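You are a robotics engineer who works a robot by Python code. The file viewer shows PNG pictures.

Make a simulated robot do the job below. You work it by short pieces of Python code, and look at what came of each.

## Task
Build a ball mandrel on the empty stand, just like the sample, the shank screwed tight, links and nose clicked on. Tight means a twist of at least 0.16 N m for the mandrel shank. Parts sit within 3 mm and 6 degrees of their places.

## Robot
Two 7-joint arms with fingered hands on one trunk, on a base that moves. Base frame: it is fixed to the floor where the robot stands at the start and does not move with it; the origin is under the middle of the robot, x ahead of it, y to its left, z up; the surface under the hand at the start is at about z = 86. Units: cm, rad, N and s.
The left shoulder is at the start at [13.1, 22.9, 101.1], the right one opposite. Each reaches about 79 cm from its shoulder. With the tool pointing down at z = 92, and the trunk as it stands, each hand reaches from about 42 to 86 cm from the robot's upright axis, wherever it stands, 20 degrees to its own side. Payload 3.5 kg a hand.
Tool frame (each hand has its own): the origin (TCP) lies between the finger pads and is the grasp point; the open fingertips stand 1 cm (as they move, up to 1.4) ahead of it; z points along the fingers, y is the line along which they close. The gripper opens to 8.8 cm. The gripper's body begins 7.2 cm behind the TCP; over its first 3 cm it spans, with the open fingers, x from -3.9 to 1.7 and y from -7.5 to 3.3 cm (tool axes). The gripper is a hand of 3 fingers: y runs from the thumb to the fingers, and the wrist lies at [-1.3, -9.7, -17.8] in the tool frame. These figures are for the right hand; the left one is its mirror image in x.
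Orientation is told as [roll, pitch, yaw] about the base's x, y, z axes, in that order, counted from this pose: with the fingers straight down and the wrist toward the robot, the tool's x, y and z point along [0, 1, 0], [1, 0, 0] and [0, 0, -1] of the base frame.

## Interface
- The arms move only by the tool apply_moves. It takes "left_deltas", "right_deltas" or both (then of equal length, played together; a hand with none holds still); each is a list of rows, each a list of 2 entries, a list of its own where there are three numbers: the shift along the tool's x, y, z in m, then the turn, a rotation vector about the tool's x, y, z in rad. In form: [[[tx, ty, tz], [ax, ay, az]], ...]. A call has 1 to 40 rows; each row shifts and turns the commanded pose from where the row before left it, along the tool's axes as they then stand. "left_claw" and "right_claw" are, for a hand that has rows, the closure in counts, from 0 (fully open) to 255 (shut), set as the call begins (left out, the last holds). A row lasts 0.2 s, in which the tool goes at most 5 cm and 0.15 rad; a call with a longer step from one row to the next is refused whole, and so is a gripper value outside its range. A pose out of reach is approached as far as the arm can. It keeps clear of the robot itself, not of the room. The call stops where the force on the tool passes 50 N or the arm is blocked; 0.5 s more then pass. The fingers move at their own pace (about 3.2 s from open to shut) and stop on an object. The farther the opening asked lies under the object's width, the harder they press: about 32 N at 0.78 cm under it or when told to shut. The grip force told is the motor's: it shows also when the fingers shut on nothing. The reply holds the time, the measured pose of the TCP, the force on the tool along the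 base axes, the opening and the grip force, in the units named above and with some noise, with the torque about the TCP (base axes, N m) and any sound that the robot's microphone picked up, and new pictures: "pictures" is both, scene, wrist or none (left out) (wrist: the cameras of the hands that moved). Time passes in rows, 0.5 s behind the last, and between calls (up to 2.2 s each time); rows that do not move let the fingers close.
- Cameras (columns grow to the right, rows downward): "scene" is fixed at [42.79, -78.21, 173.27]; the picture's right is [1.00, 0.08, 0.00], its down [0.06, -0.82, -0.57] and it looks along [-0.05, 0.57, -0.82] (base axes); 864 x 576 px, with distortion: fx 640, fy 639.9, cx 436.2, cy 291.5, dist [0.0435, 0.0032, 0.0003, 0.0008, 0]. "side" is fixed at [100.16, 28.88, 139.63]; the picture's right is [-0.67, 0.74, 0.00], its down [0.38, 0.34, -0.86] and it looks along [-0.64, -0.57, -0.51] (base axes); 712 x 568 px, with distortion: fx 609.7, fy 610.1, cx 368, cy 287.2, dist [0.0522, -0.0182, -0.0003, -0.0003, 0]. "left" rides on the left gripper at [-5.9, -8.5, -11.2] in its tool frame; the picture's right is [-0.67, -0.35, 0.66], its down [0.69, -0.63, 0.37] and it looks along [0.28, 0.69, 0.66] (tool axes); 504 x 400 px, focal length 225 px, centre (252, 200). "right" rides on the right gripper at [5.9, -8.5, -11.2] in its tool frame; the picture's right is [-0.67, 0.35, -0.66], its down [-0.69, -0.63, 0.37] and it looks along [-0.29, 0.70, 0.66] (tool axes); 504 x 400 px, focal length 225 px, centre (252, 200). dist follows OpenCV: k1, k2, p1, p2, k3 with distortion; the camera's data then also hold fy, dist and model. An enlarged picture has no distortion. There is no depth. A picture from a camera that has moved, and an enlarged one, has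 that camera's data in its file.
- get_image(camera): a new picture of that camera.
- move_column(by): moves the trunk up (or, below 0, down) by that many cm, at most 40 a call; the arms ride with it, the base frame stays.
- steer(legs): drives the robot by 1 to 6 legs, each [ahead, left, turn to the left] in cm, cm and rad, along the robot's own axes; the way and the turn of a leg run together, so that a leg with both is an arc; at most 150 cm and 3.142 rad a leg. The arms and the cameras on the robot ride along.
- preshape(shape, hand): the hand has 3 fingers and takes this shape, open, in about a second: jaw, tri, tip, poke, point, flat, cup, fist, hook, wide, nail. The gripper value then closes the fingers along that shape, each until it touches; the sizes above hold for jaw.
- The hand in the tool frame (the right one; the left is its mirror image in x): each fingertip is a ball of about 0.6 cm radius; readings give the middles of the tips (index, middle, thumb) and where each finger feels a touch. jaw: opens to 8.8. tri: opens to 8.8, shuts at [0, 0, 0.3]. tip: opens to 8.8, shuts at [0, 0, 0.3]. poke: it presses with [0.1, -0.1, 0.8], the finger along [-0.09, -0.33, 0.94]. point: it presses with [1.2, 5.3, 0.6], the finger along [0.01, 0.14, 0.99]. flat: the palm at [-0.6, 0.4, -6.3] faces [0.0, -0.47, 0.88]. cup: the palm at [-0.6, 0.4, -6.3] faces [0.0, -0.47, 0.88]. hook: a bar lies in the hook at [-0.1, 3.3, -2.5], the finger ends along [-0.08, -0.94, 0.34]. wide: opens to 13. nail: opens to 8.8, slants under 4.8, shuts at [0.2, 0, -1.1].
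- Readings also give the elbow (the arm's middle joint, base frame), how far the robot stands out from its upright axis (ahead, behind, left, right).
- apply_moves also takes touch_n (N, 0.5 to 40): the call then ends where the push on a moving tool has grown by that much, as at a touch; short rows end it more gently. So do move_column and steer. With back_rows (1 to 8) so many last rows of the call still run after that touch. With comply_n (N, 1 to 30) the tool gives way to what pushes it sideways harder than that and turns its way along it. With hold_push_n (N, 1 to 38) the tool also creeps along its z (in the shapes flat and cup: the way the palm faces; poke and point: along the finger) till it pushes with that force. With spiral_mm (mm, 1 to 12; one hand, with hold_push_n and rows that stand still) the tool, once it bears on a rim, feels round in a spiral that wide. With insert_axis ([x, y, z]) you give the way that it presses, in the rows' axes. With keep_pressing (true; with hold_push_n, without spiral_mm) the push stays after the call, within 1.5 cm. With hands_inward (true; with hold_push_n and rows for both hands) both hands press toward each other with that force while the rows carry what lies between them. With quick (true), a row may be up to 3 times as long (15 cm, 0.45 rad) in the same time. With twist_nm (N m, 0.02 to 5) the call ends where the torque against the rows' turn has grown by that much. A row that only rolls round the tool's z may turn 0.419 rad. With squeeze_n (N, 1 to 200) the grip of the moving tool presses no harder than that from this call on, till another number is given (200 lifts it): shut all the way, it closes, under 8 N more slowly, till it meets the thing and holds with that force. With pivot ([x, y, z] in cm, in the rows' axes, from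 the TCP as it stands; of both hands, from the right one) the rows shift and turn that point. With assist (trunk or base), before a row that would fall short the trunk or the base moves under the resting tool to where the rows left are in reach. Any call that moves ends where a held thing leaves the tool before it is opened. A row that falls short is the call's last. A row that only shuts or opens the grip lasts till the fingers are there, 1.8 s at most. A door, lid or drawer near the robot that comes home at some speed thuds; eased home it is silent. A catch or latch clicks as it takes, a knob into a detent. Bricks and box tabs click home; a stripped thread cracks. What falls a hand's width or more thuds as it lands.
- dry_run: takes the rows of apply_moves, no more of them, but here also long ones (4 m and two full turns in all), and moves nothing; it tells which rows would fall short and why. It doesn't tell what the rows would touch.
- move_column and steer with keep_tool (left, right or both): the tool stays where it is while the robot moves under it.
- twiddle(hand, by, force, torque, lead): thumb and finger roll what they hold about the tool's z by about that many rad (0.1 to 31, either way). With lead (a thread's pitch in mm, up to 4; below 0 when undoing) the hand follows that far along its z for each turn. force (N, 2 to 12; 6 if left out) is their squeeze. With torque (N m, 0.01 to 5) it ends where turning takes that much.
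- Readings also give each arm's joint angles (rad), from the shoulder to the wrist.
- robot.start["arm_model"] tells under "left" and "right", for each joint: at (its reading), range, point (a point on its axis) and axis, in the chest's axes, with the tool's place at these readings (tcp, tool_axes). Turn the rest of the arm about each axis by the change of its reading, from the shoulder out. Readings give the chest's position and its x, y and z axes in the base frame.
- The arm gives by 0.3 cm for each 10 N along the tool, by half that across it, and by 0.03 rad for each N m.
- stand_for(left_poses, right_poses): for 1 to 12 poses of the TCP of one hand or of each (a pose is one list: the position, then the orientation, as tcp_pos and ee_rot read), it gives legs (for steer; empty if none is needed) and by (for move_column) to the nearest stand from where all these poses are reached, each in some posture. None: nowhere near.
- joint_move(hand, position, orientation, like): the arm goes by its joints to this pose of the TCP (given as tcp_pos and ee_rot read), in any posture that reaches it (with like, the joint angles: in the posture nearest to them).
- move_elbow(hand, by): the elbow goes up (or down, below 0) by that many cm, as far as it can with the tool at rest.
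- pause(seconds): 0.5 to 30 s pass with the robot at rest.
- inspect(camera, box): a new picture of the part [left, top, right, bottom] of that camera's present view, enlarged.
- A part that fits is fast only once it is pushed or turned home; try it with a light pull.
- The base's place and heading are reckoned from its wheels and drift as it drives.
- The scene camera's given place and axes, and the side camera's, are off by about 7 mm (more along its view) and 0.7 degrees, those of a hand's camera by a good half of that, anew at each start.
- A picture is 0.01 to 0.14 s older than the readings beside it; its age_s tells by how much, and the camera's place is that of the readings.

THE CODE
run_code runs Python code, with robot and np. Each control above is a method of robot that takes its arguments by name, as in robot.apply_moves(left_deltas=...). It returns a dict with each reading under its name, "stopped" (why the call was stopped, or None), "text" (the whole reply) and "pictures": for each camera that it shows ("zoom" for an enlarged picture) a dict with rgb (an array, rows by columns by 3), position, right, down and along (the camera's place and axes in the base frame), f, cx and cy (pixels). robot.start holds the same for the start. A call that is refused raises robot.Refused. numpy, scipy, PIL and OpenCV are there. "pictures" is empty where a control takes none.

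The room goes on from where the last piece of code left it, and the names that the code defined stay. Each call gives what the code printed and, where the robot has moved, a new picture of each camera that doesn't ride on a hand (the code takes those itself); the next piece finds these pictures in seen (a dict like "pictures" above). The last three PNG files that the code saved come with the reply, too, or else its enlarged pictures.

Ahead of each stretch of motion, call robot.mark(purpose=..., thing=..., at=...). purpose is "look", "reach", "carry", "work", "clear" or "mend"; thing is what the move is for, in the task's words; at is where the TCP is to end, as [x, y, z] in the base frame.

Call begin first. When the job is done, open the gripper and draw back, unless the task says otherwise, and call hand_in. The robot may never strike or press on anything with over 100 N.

Request:
begin()

```text
The code runs in /workdir/runs/start0.
clock: 0.0
left_tcp_pos: [46.35, -5.86, 120.59]
left_ee_rot: [0.002, 0.003, 0.0]
left_contact_force: [0.0, 0.5, 0.0]
left_ft_torque: [0.01, 0.0, -0.03]
left_grip_width: 8.76
left_finger_force: 0.1
left_shape: jaw
left_fingertips: [[-0.44, 4.91, 0.21], [0.92, 5.0, 0.29], [0.0, -4.96, 0.12]]
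left_joint angles: [2.918, 0.616, -1.477, 1.187, 2.634, -2.152, 1.943]
left_elbow: [29.6, 20.81, 126.81]
right_tcp_pos: [34.62, -44.15, 113.54]
right_ee_rot: [0.002, 0.001, 0.0]
right_contact_force: [0.8, -0.1, 0.1]
right_ft_torque: [0.0, 0.02, -0.01]
right_grip_width: 8.75
right_finger_force: 0.1
right_shape: jaw
right_fingertips: [[0.52, 4.84, 0.25], [-0.92, 5.06, 0.28], [-0.06, -5.04, 0.05]]
right_joint angles: [-0.656, 1.737, 2.098, 1.761, 2.871, -2.559, 1.433]
right_elbow: [11.44, -52.94, 107.22]
trunk travel left (down, up): [-8.4, 37.1]
robot x, y, heading: [0.2, 0.0, 0.0]
stands out: [52.8, 24.3, 28.6, 59.4]
chest position: [8.05, -0.25, 98.94]
chest axes: [[0.9349, 0.0007, -0.355], [0.0, 1.0, 0.0019], [0.355, -0.0017, 0.9349]]
at 0 s; pictures: scene, side
```

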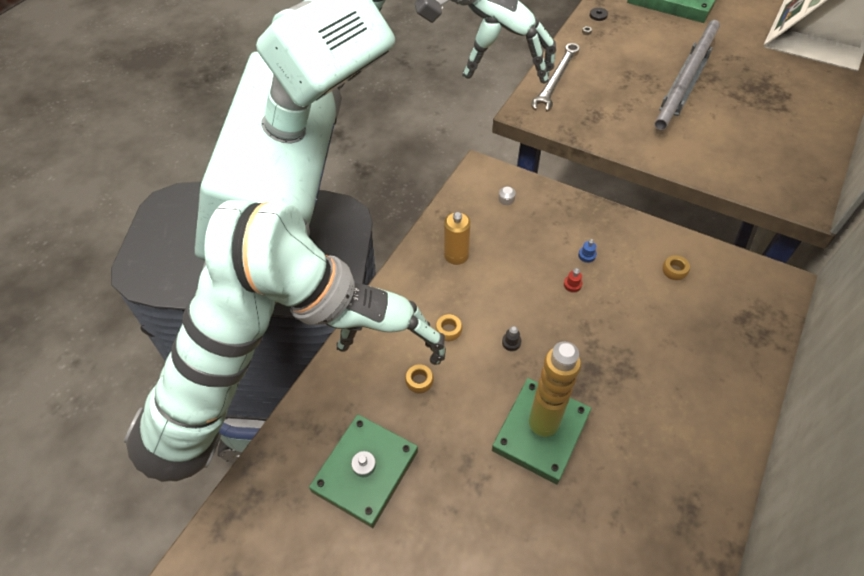

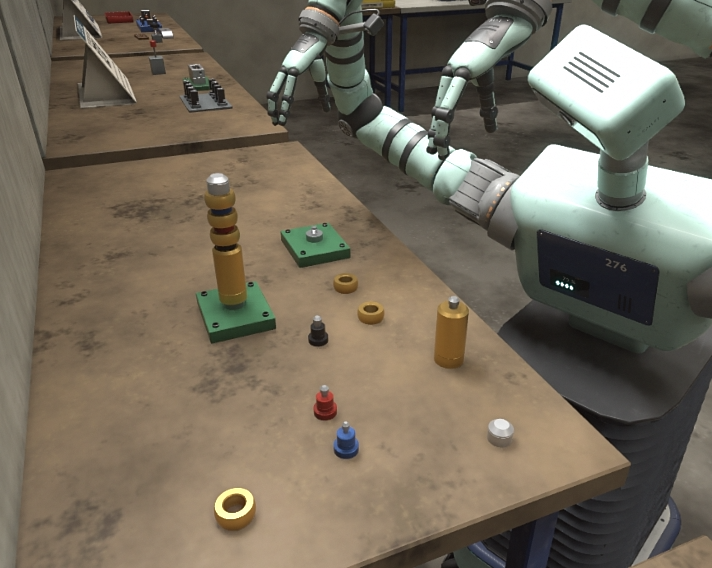

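```python
from PIL import Image
import json
print(robot.start.keys())
print(robot.start['arm_model'])
def sv(p,name): Image.fromarray(p['rgb']).save(name)
r=robot.inspect(camera='side',box=[170,160,290,350]); sv(r['pictures']['zoom'],'a.png'); print({k:v for k,v in r['pictures']['zoom'].items() if k!='rgb'}, r['pictures']['zoom']['rgb'].shape)
r=robot.inspect(camera='scene',box=[480,330,620,490]); sv(r['pictures']['zoom'],'b.png')
r=robot.inspect(camera='side',box=[280,260,420,470]); sv(r['pictures']['zoom'],'c.png')
```

```text
dict_keys(['stopped', 'text', 'clock', 'left_tcp_pos', 'left_ee_rot', 'left_contact_force', 'left_ft_torque', 'left_grip_width', 'left_finger_force', 'left_shape', 'left_fingertips', 'left_joint angles', 'left_elbow', 'right_tcp_pos', 'right_ee_rot', 'right_contact_force', 'right_ft_torque', 'right_grip_width', 'right_finger_force', 'right_shape', 'right_fingertips', 'right_joint angles', 'right_elbow', 'trunk travel left (down, up)', 'robot x, y, heading', 'stands out', 'chest position', 'chest axes', 'pictures', 'arm_model'])
{'left': {'at': [2.91889, 0.61628, -1.47585, 1.18717, 2.6337, -2.15182, 1.94325], 'range': [[-1.15192, 2.96706], [-0.40143, 2.56563], [-2.56563, 2.56563], [0.03491, 2.51327], [-2.86234, 2.86234], [-2.86234, 2.86234], [-3.00197, 3.00197]], 'point': [[3.64, 17.48, 0.0], [4.07, 23.07, 3.75], [5.93, 23.29, 12.58], [10.21, 20.92, 33.29], [11.29, 13.68, 39.48], [12.34, -4.16, 47.15], [17.0, -4.17, 44.23]], 'axis': [[0.0004, -0.9559, -0.2939], [-0.9761, -0.0642, 0.2077], [-0.2065, -0.0247, -0.9781], [0.9781, -0.0307, -0.2057], [-0.0542, 0.9174, -0.3944], [-0.8517, 0.3149, -0.4188], [-0.8474, 0.0022, 0.5309]], 'slides': [False, False, False, False, False, False, False], 'tcp': [27.74, -5.47, 34.01], 'tool_axes': [[0.001, 1.0, -0.0026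], [0.934, 0.0, 0.3573], [0.3573, -0.0028, -0.934]]}, 'right': {'at': [-0.65659, 1.7366, 2.09823, 1.76139, 2.87124, -2.55918, 1.43239], 'range': [[-1.15192, 2.96706], [-0.40143, 2.56563], [-2.56563, 2.56563], [0.03491, 2.51327], [-2.86234, 2.86234], [-2.86234, 2.86234], [-3.00197, 3.00197]], 'point': [[3.62, -17.12, 0.06], [2.39, -23.73, 0.46], [1.64, -32.57, 2.2], [0.25, -52.65, 9.09], [1.31, -51.99, 18.6], [3.92, -44.9, 36.52], [8.58, -44.91, 33.6]], 'axis': [[-0.0017, -0.9548, 0.2972], [-0.794, 0.1819, 0.5801], [-0.0829, -0.9777, 0.1931], [-0.9892, 0.1043, 0.103], [0.1344, 0.3644, 0.9215], [0.8791, -0.1188, 0.4616], [0.8474, -0.0018, -0.5309]], 'slides': [False, False, False, False, False, False, False], 'tcp': [19.32, -43.68, 23.37], 'tool_axes': [[0.0005, 1.0, -0.0026], [0.934, 0.0004, 0.3573], [0.3573, -0.0026, -0.934]]}}
{'position': array([100.16,  28.88, 139.63]), 'right': array([-0.6676,  0.7446,  0.    ]), 'down': array([ 0.3822,  0.3426, -0.8582]), 'along': array([-0.639 , -0.5729, -0.5133]), 'f': 1837.9, 'cx': 769.7, 'cy': 381.9, 'age_s': 0.085} (571, 712, 3)
at 0 s; pictures: a.png, b.png, c.png
```

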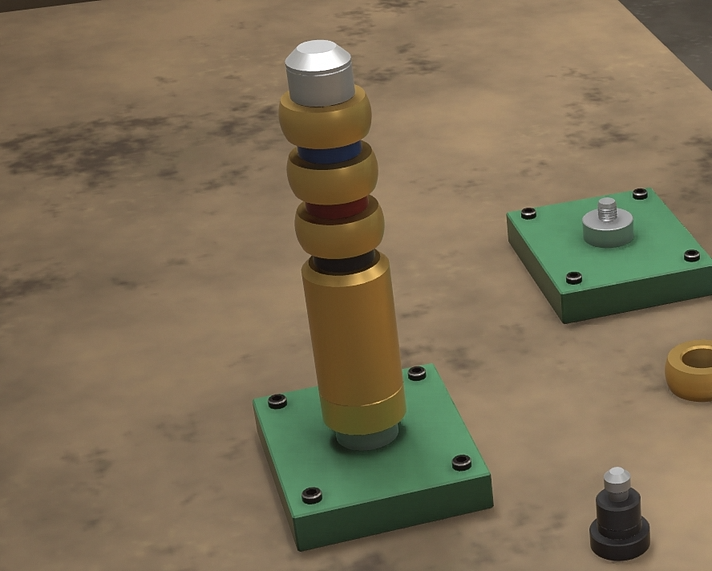

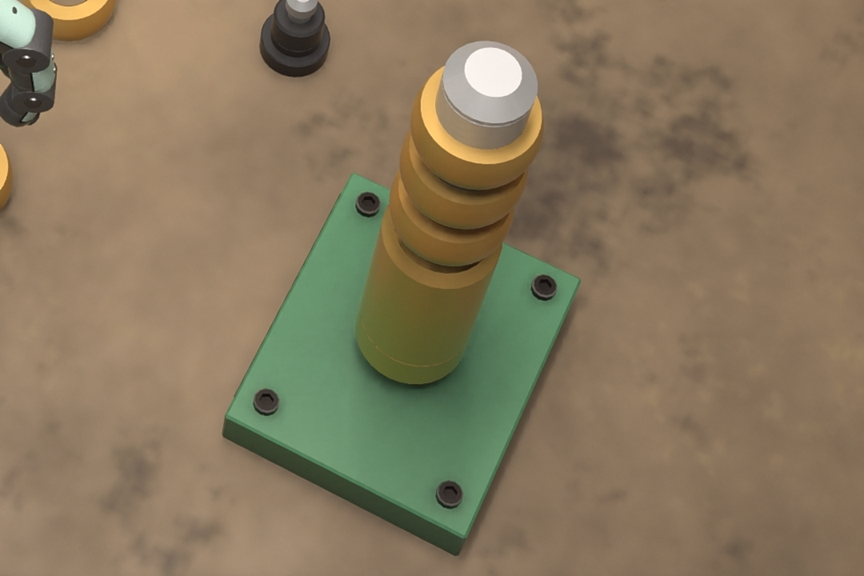

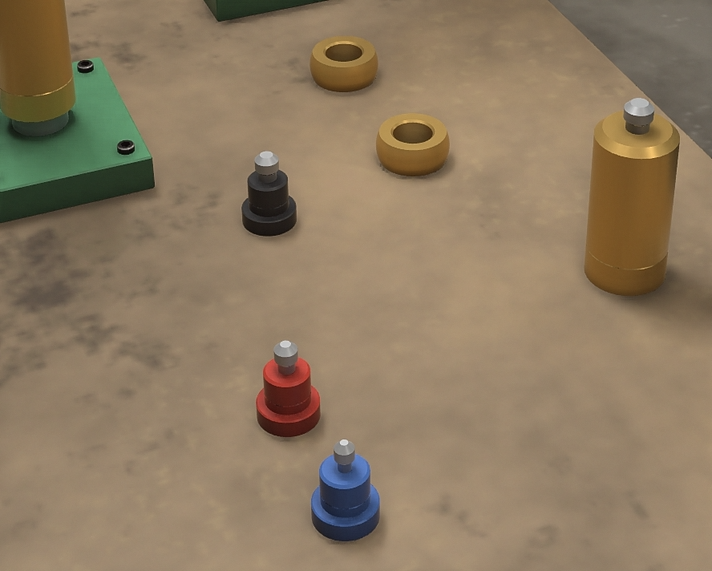

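```python
Z={}
def zoom(cam,box,name):
    r=robot.inspect(camera=cam,box=box); p=r['pictures']['zoom']; Z[name]=p; sv(p,name+'.png'); return p
zoom('side',[170,165,280,255],'s_top')
zoom('side',[190,470,290,550],'s_ring3')
zoom('side',[300,265,400,350],'s_ring12')
for c in ['scene','side']:
    print({k:v for k,v in robot.start['pictures'][c].items() if k!='rgb'})
```

```text
{'position': array([ 42.79, -78.21, 173.27]), 'right': array([0.9969, 0.0785, 0.    ]), 'down': array([ 0.0642, -0.8156, -0.575 ]), 'along': array([-0.0451,  0.5732, -0.8182]), 'f': 640.0, 'cx': 436.2, 'cy': 291.5, 'fy': 639.9, 'dist': array([0.0435, 0.0032, 0.0003, 0.0008, 0.    ]), 'model': 'radial', 'age_s': 0.04}
{'position': array([100.16,  28.88, 139.63]), 'right': array([-0.6676,  0.7446,  0.    ]), 'down': array([ 0.3822,  0.3426, -0.8582]), 'along': array([-0.639 , -0.5729, -0.5133]), 'f': 609.7, 'cx': 368.0, 'cy': 287.2, 'fy': 610.1, 'dist': array([ 0.0522, -0.0182, -0.0003, -0.0003,  0.    ]), 'model': 'radial', 'age_s': 0.085}
at 0 s; pictures: s_top.png, s_ring3.png, s_ring12.png
```

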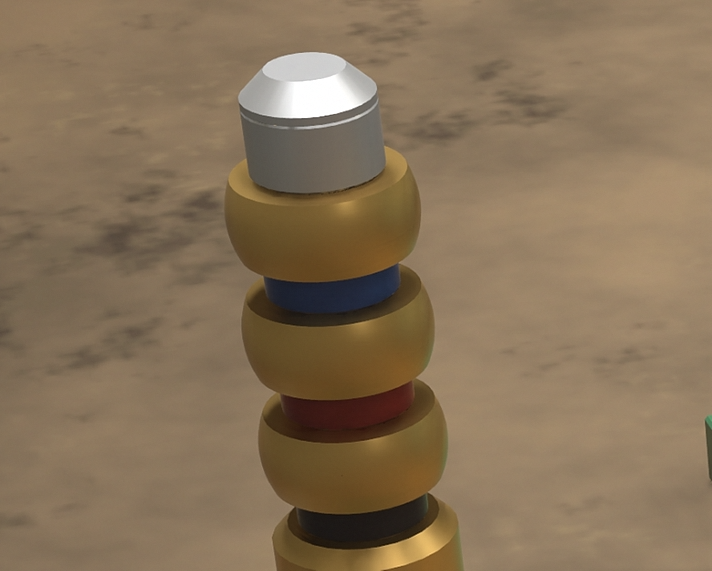

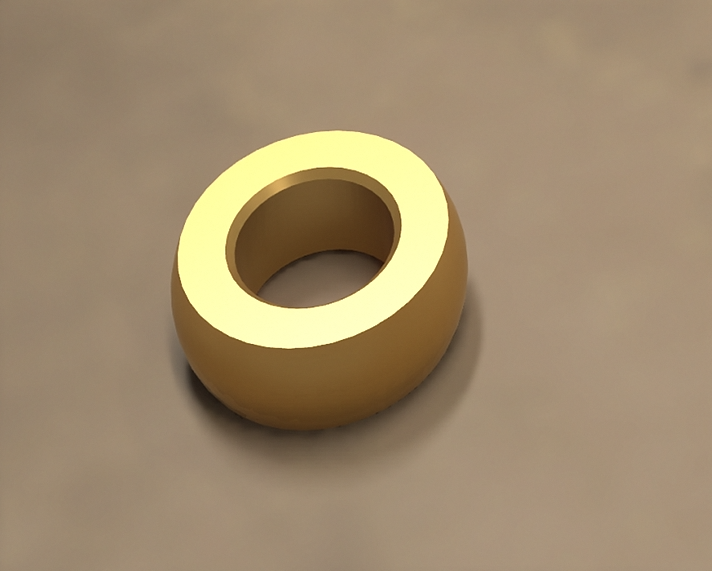

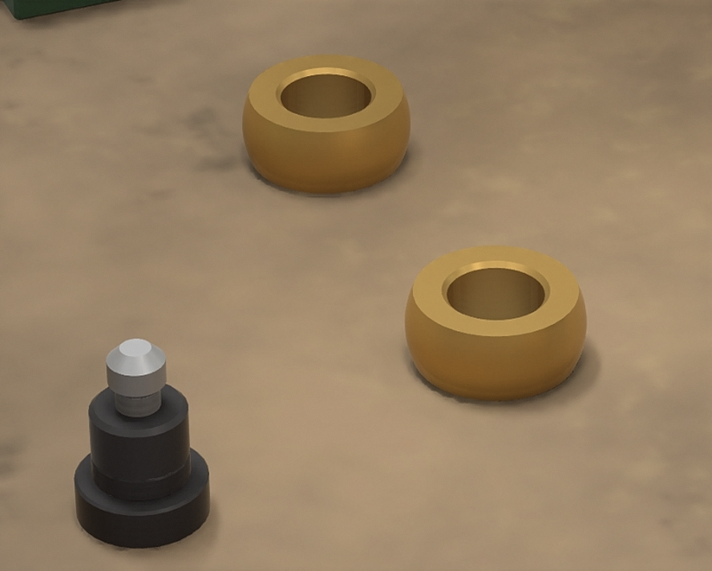

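```python
zoom('side',[270,205,360,277],'s_stand')
zoom('side',[400,290,500,375],'s_shank')
zoom('side',[455,395,545,467],'s_nose')
```

```text
at 0 s; pictures: s_stand.png, s_shank.png, s_nose.png
```

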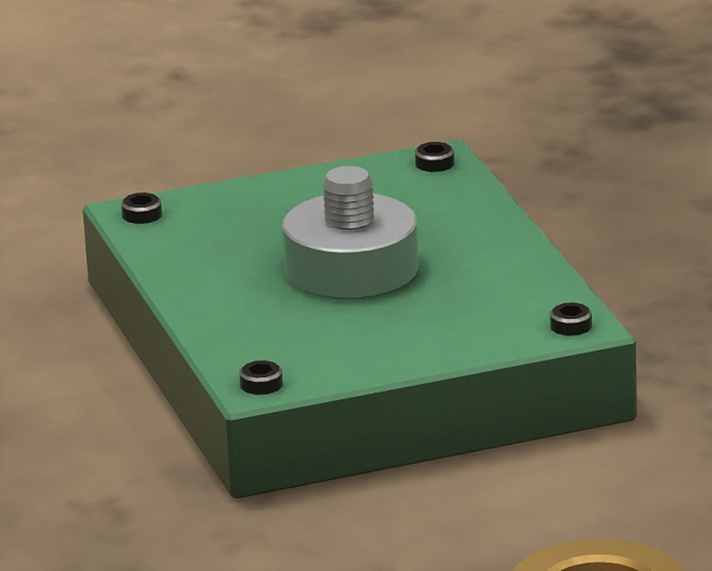

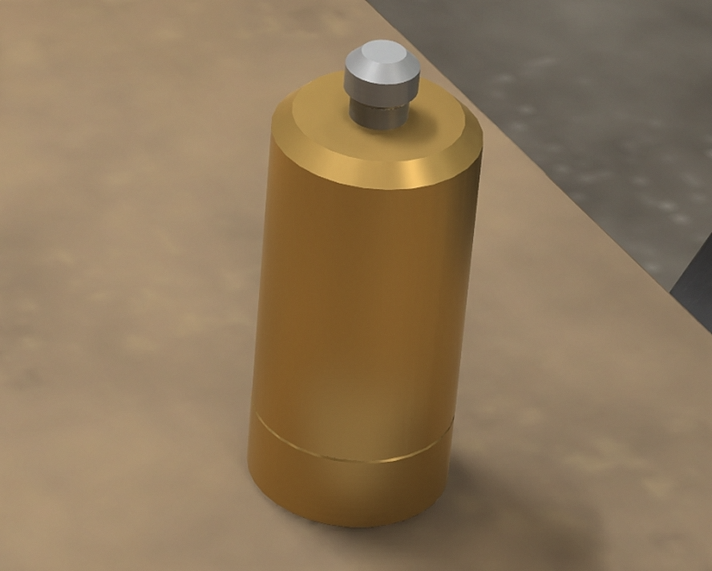

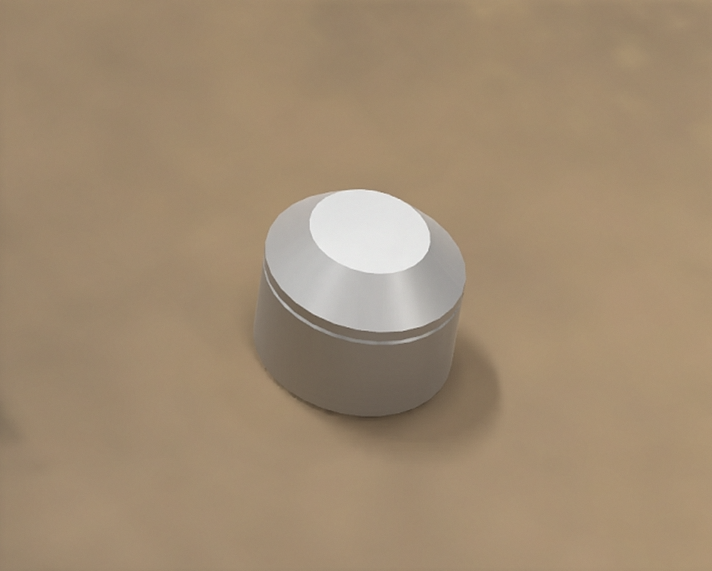

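```python
zoom('scene',[290,410,440,530],'c_stand')
zoom('scene',[410,175,554,271],'c_shank')
zoom('scene',[390,305,534,401],'c_ring12')
```

```text
at 0 s; pictures: c_stand.png, c_shank.png, c_ring12.png
```

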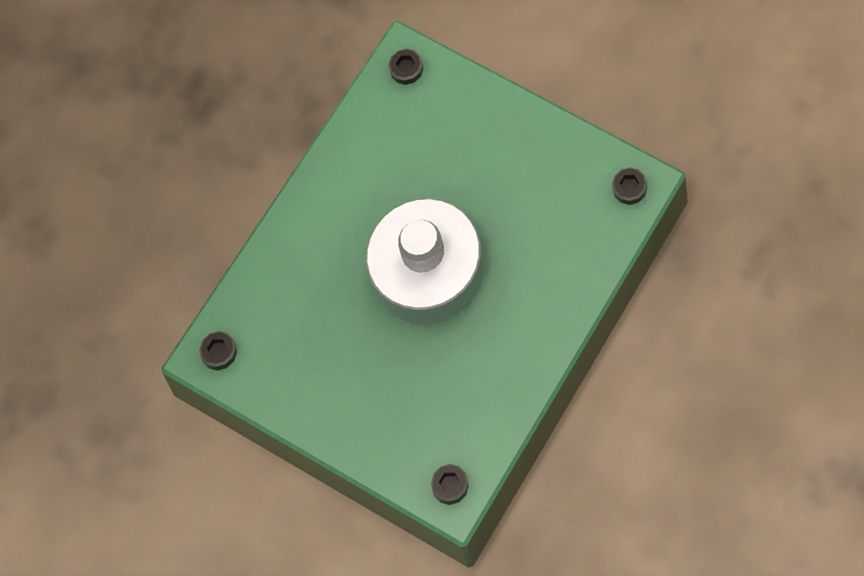

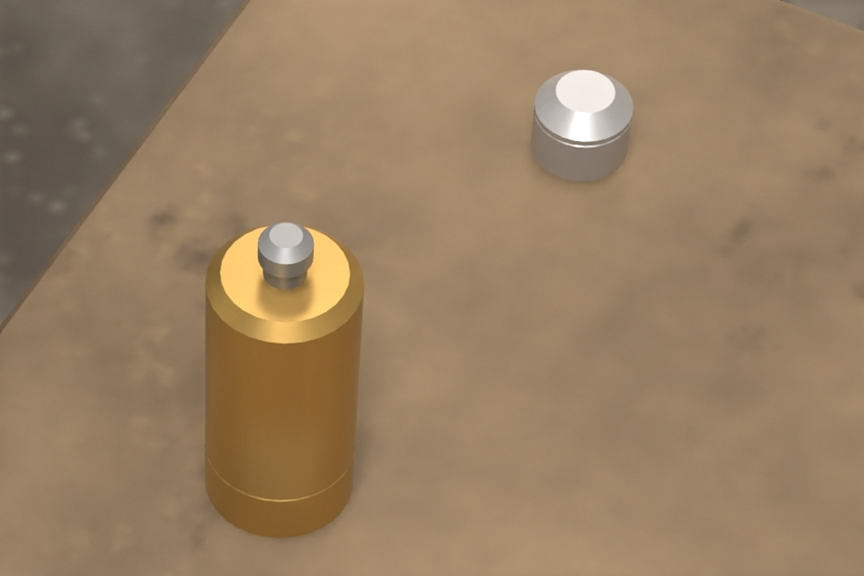

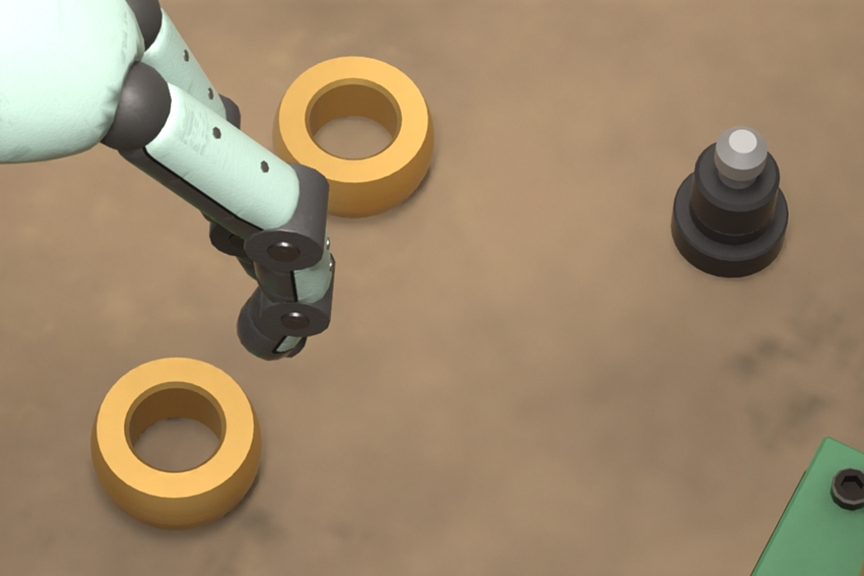

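```python
zoom('scene',[550,215,700,315],'c_links')
zoom('side',[290,375,400,465],'s_links')
zoom('scene',[480,330,620,490],'c_sample')
```

```text
at 0 s; pictures: c_links.png, s_links.png, c_sample.png
```

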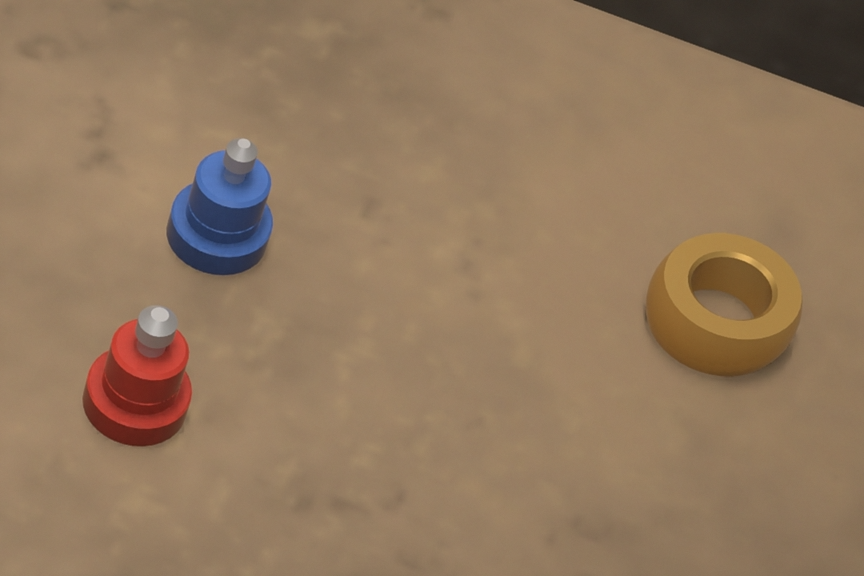

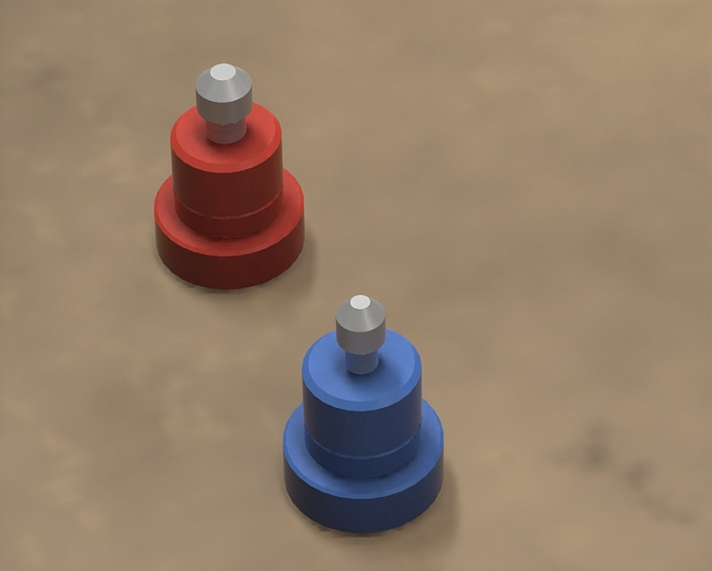

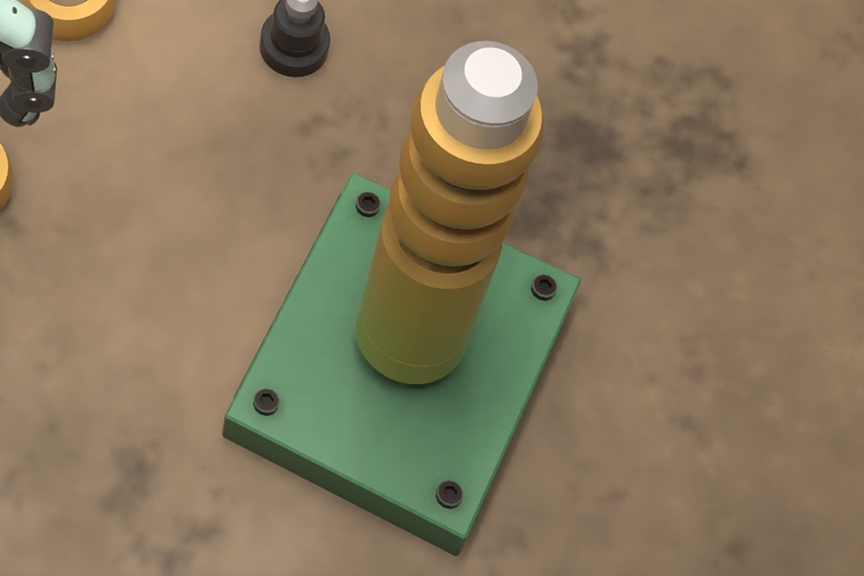

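```python
zoom('side',[170,160,290,350],'s_sample')
for c in ['left','right']:
    r=robot.get_image(camera=c); p=r['pictures'][c]; Z[c+'0']=p; sv(p,c+'0.png'); print({k:v for k,v in p.items() if k!='rgb'})
```

```text
{'position': array([ 37.91, -11.69, 131.7 ]), 'right': array([-0.3484, -0.6691, -0.6565]), 'down': array([-0.6298,  0.6858, -0.3646]), 'along': array([ 0.6942,  0.2865, -0.6604]), 'f': 225.2, 'cx': 252.0, 'cy': 200.0, 'age_s': 0.047}
{'position': array([ 26.19, -38.22, 124.78]), 'right': array([ 0.3492, -0.6707,  0.6543]), 'down': array([-0.6288, -0.6855, -0.367 ]), 'along': array([ 0.6947, -0.2833, -0.6612]), 'f': 225.2, 'cx': 252.0, 'cy': 200.0, 'age_s': 0.031}
at 0 s; pictures: s_sample.png, left0.png, right0.png
```

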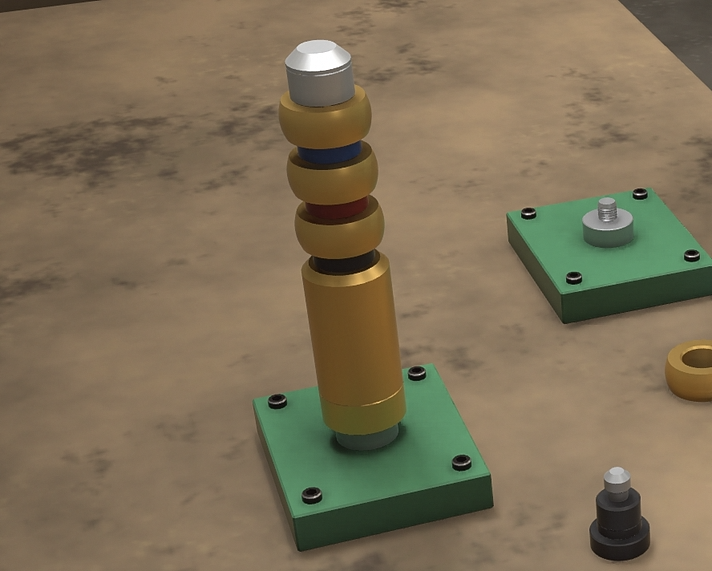

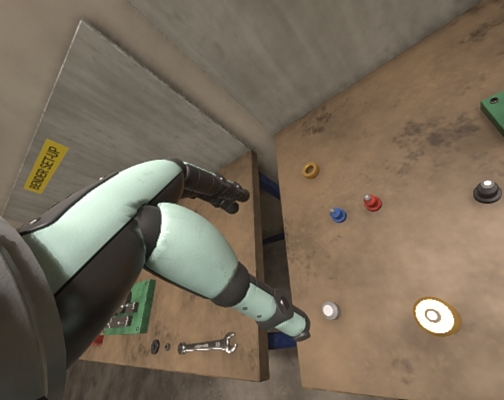

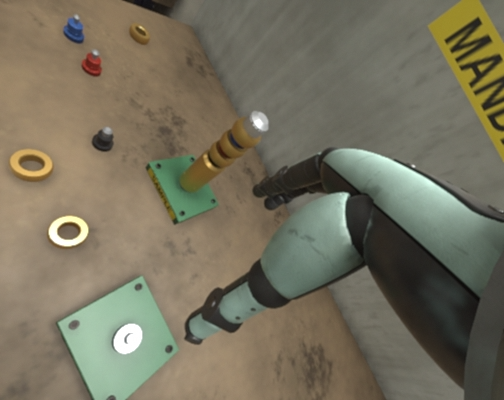

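```python
from scipy.spatial.transform import Rotation as Rot
from scipy.optimize import least_squares
np.set_printoptions(precision=3,suppress=True,linewidth=150)
def ray(p,u,v):
    d=np.array(p['along'])+np.array(p['right'])*(u-p['cx'])/p['f']+np.array(p['down'])*(v-p['cy'])/p['f']
    return np.array(p['position'],float),d/np.linalg.norm(d)
def tri(rays):
    A=np.zeros((3,3));b=np.zeros(3)
    for o,d in rays:
        M=np.eye(3)-np.outer(d,d);A+=M;b+=M@o
    x=np.linalg.solve(A,b)
    return x,[float(np.linalg.norm(np.cross(x-o,d))) for o,d in rays]
obs={
'shank':[('s_shank',383.5,51),('c_shank',286,235)],
'nose':[('s_nose',370,231),('c_shank',585,91)],
'stud':[('s_stand',348,175),('c_stand',419,237)],
'bA':[('s_stand',571,310),('c_stand',405,65)],
'bB':[('s_stand',261,369),('c_stand',629,184)],
'bC':[('s_stand',141,200),('c_stand',450,483)],
'bD':[('s_stand',434,149),('c_stand',217,349)],
'black':[('s_ring12',135,347),('c_ring12',742,141)],
'ring1':[('s_ring12',326,93),('c_ring12',175,427)],
'ring2':[('s_ring12',496,290),('c_ring12',353,118)],
'red':[('s_links',222.5,71.5),('c_links',159.5,315)],
'blue':[('s_links',360,302),('c_links',243.5,144)],
'ring3':[('s_ring3',313,238),('c_links',732,286)],
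'stop':[('s_top',304,67),('c_sample',493,72)],
'sA':[('s_sample',461,460),('c_sample',367,203)],
'sB':[('s_sample',311,493),('c_sample',544,286)],
'sC':[('s_sample',277,399),('c_sample',449,494)],
'sD':[('s_sample',417,371),('c_sample',265,401)],
}
for k,o in obs.items():
    x,e=tri([ray(Z[n],u,v) for n,u,v in o]); print(k,x,np.round(e,2))
zoom('right',[40,265,200,400],'r_stand')
zoom('right',[0,110,180,260],'r_rings')
zoom('left',[290,150,504,350],'l_parts')
```

```text
shank [40.749 -8.956 96.411] [0.05 0.05]
nose [49.312  4.652 88.442] [0.06 0.06]
stud [ 30.202 -47.943  90.662] [0.46 0.46]
bA [ 28.757 -42.062  88.544] [0.43 0.43]
bB [ 35.664 -45.204  88.613] [0.43 0.43]
bC [ 31.661 -53.906  88.625] [0.53 0.53]
bD [ 24.74  -50.755  88.54 ] [0.5 0.5]
black [ 50.321 -25.977  90.466] [0.21 0.21]
ring1 [ 36.491 -33.69   87.789] [0.32 0.32]
ring2 [ 40.384 -24.377  87.82 ] [0.22 0.22]
red [ 60.454 -14.112  90.547] [0.11 0.11]
blue [63.22  -7.723 90.57 ] [0.05 0.05]
ring3 [77.562 -9.967 88.214] [0.09 0.09]
stop [ 54.53  -40.331 109.505] [0.28 0.28]
sA [ 53.122 -34.54   88.684] [0.28 0.28]
sB [ 60.018 -37.678  88.763] [0.32 0.32]
sC [ 55.972 -46.395  88.742] [0.41 0.41]
sD [ 49.077 -43.23   88.66 ] [0.38 0.38]
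at 0 s; pictures: r_stand.png, r_rings.png, l_parts.png
```

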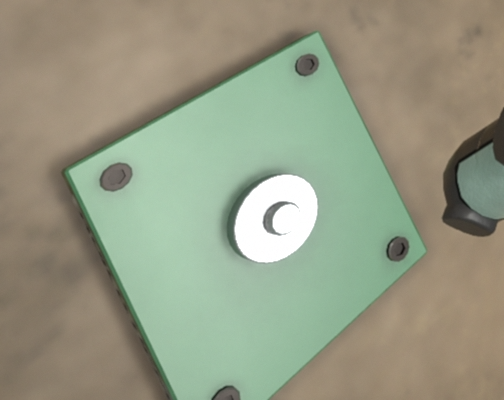

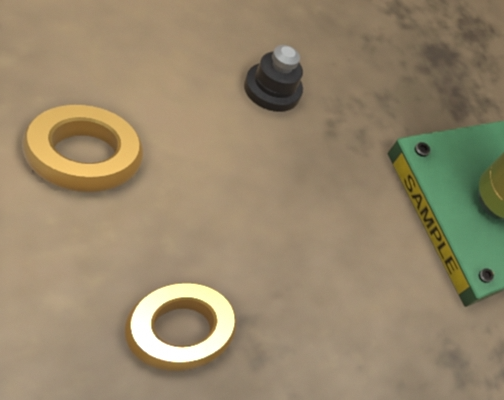

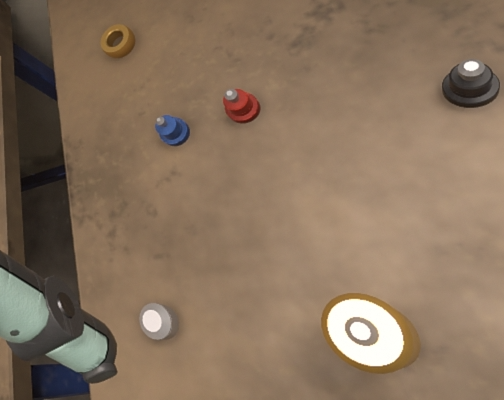

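```python
import cv2
R0=np.array([[0,1,0],[1,0,0],[0,0,-1]],float).T
def Rof(rpy): return Rot.from_euler('xyz',rpy).as_matrix()@R0
def rpyof(R): return Rot.from_matrix(R@R0.T).as_euler('xyz')
def proj(p,X):
    d=np.array(X,float)-p['position']
    z=d@p['along']
    return np.array([p['cx']+p['f']*(d@p['right'])/z,p['cy']+p['f']*(d@p['down'])/z]).T
S=robot.start
def tips(S,h): return np.array(S[h+'_tcp_pos'])+np.array(S[h+'_fingertips'])@Rof(S[h+'_ee_rot']).T
def zat(cam,X,name,mag=6,base=None):
    if base is None:
        base=robot.start['pictures'][cam] if cam in('scene','side') else robot.get_image(camera=cam)['pictures'][cam]
    H,W=base['rgb'].shape[:2]
    u,v=proj(base,X); w=W/mag/2;h=H/mag/2
    u=np.clip(u,w,W-w);v=np.clip(v,h,H-h)
    r=robot.inspect(camera=cam,box=[int(round(u-w)),int(round(v-h)),int(round(u+w)),int(round(v+h))]); p=r['pictures']['zoom']; p['cam']=cam; Z[name]=p; return p
def montage(ims,name,cols=2):
    H=max(i.shape[0] for i in ims);W=max(i.shape[1] for i in ims)
    rows=(len(ims)+cols-1)//cols
    M=np.zeros((rows*H,cols*W,3),np.uint8)
    for k,i in enumerate(ims): M[(k//cols)*H:(k//cols)*H+i.shape[0],(k%cols)*W:(k%cols)*W+i.shape[1]]=i
    Image.fromarray(M).save(name)
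for cam in ['scene','side']:
    ims=[]
    for h in ['left','right']:
        T=tips(S,h); p=zat(cam,S[h+'_tcp_pos'],cam+'_'+h+'_t0',mag=6)
        im=p['rgb'].copy()
        for t in T:
            u,v=proj(p,t); rr=p['f']*0.6/((t-p['position'])@p['along'])
            print(cam,h,u,v,rr)
            cv2.circle(im,(int(u),int(v)),int(rr),(255,0,0),1)
        ims.append(im)
    montage(ims,cam+'_tips.png')
```

```text
scene left 660.1728021342093 309.36292628522824 27.53705812605693
scene left 662.706170442906 273.78842438120023 27.265119932357955
scene left 208.80242868337885 269.9616806616077 27.342484778637118
scene right 705.3053093386902 286.92913106643516 33.396436446820395
scene right 710.8902501885798 358.94258705520315 33.79195871395415
scene right 154.06712346619702 271.56319941624366 33.42445378575332
side left 170.4074924803135 353.750649962783 35.85358844232534
side left 233.17323557459284 376.88647768977603 36.32582858587712
side left 512.559948575926 226.61424815783732 32.66014350183618
side right 227.89005274551027 329.09761111523756 23.430900570160038
side right 184.53946048574028 321.7028042746865 23.257093615493442
side right 487.16392613525625 242.13203166144626 21.904792425754206
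at 0 s; pictures: scene_tips.png, side_tips.png
```

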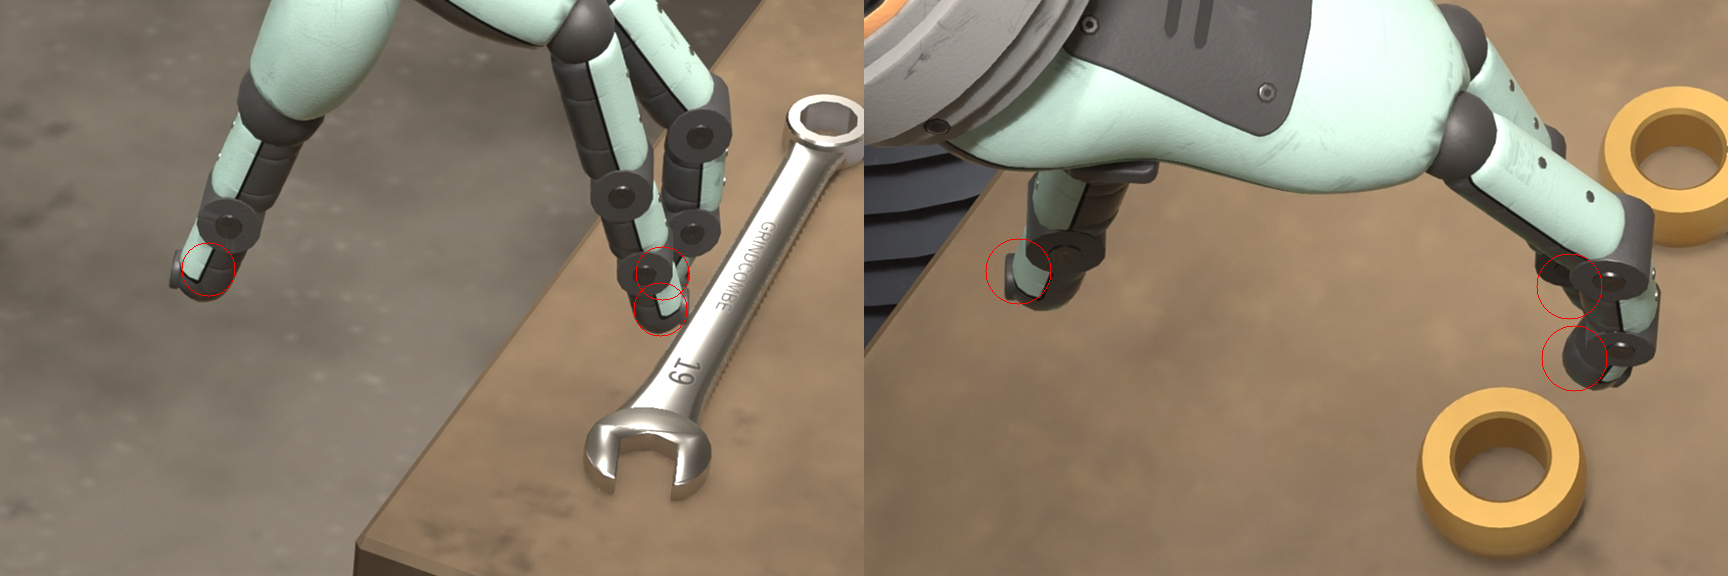

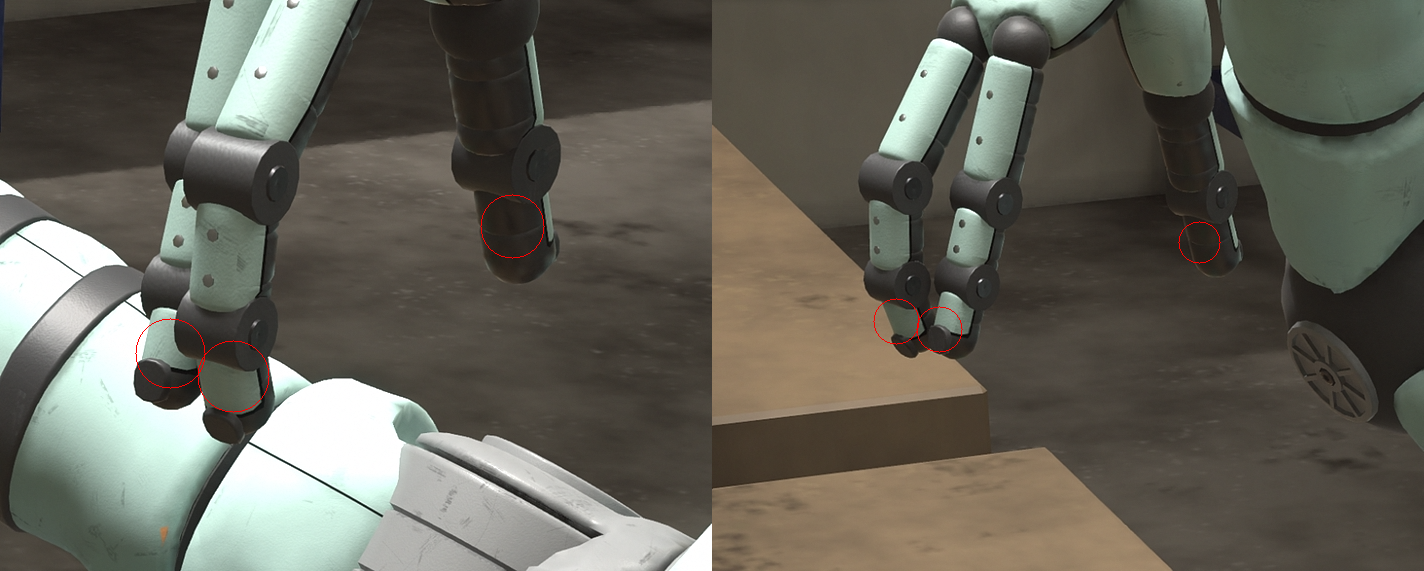

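```python
P={k:tri([ray(Z[n],u,v) for n,u,v in o])[0] for k,o in obs.items()}
for n in Z:
    if 'cam' not in Z[n]: Z[n]['cam']={'s':'side','c':'scene','l':'left','r':'right'}[n[0]]
ims=[zat('right',P[k],'r0_'+k,base=Z['right0'])['rgb'] for k in ['stud','ring1','ring2','black','red','stop']]
montage(ims,'m1.png',3)
ims=[zat('left',P[k],'l0_'+k,base=Z['left0'])['rgb'] for k in ['shank','nose','black','red','blue','ring3']]
montage(ims,'m2.png',3)
ims=[]
for h in ['left','right']:
    T=tips(S,h)
    for j in [0,2]:
        p=zat(h,T[j],h+'_tip%d'%j,base=Z[h+'0']); im=p['rgb'].copy()
        for t in T:
            u,v=proj(p,t); rr=p['f']*0.6/((t-p['position'])@p['along']); print(h,j,u,v,rr)
            cv2.circle(im,(int(u),int(v)),int(rr),(255,0,0),1)
        ims.append(im)
montage(ims,'m3.png',2)
```

```text
left 0 251.75073114894784 199.3356323312594 44.31095451288398
left 0 189.3626996359714 265.4909132202148 43.12493838471555
left 0 576.4885872670167 935.2537456028729 70.54917059004201
left 2 -70.65054162445405 -532.052829695396 44.091252451730774
left 2 -132.72924152258776 -466.22555915348124 42.911116814984474
left 2 252.4772030187454 200.21646291543175 70.19937451000553
right 0 252.60629801051448 199.25041150374798 44.18249592140659
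right 0 323.79054088122473 261.6410195461003 42.82287881681481
right 0 -58.16489113651812 947.817198218503 70.41912601230611
right 2 563.0355496965424 -543.9971262429219 43.96343078215296
right 2 633.8668476791939 -481.9158625903304 42.61055491533278
right 2 253.80522265806096 200.85812530496491 70.0699747177879
at 0 s; pictures: m1.png, m2.png, m3.png
```

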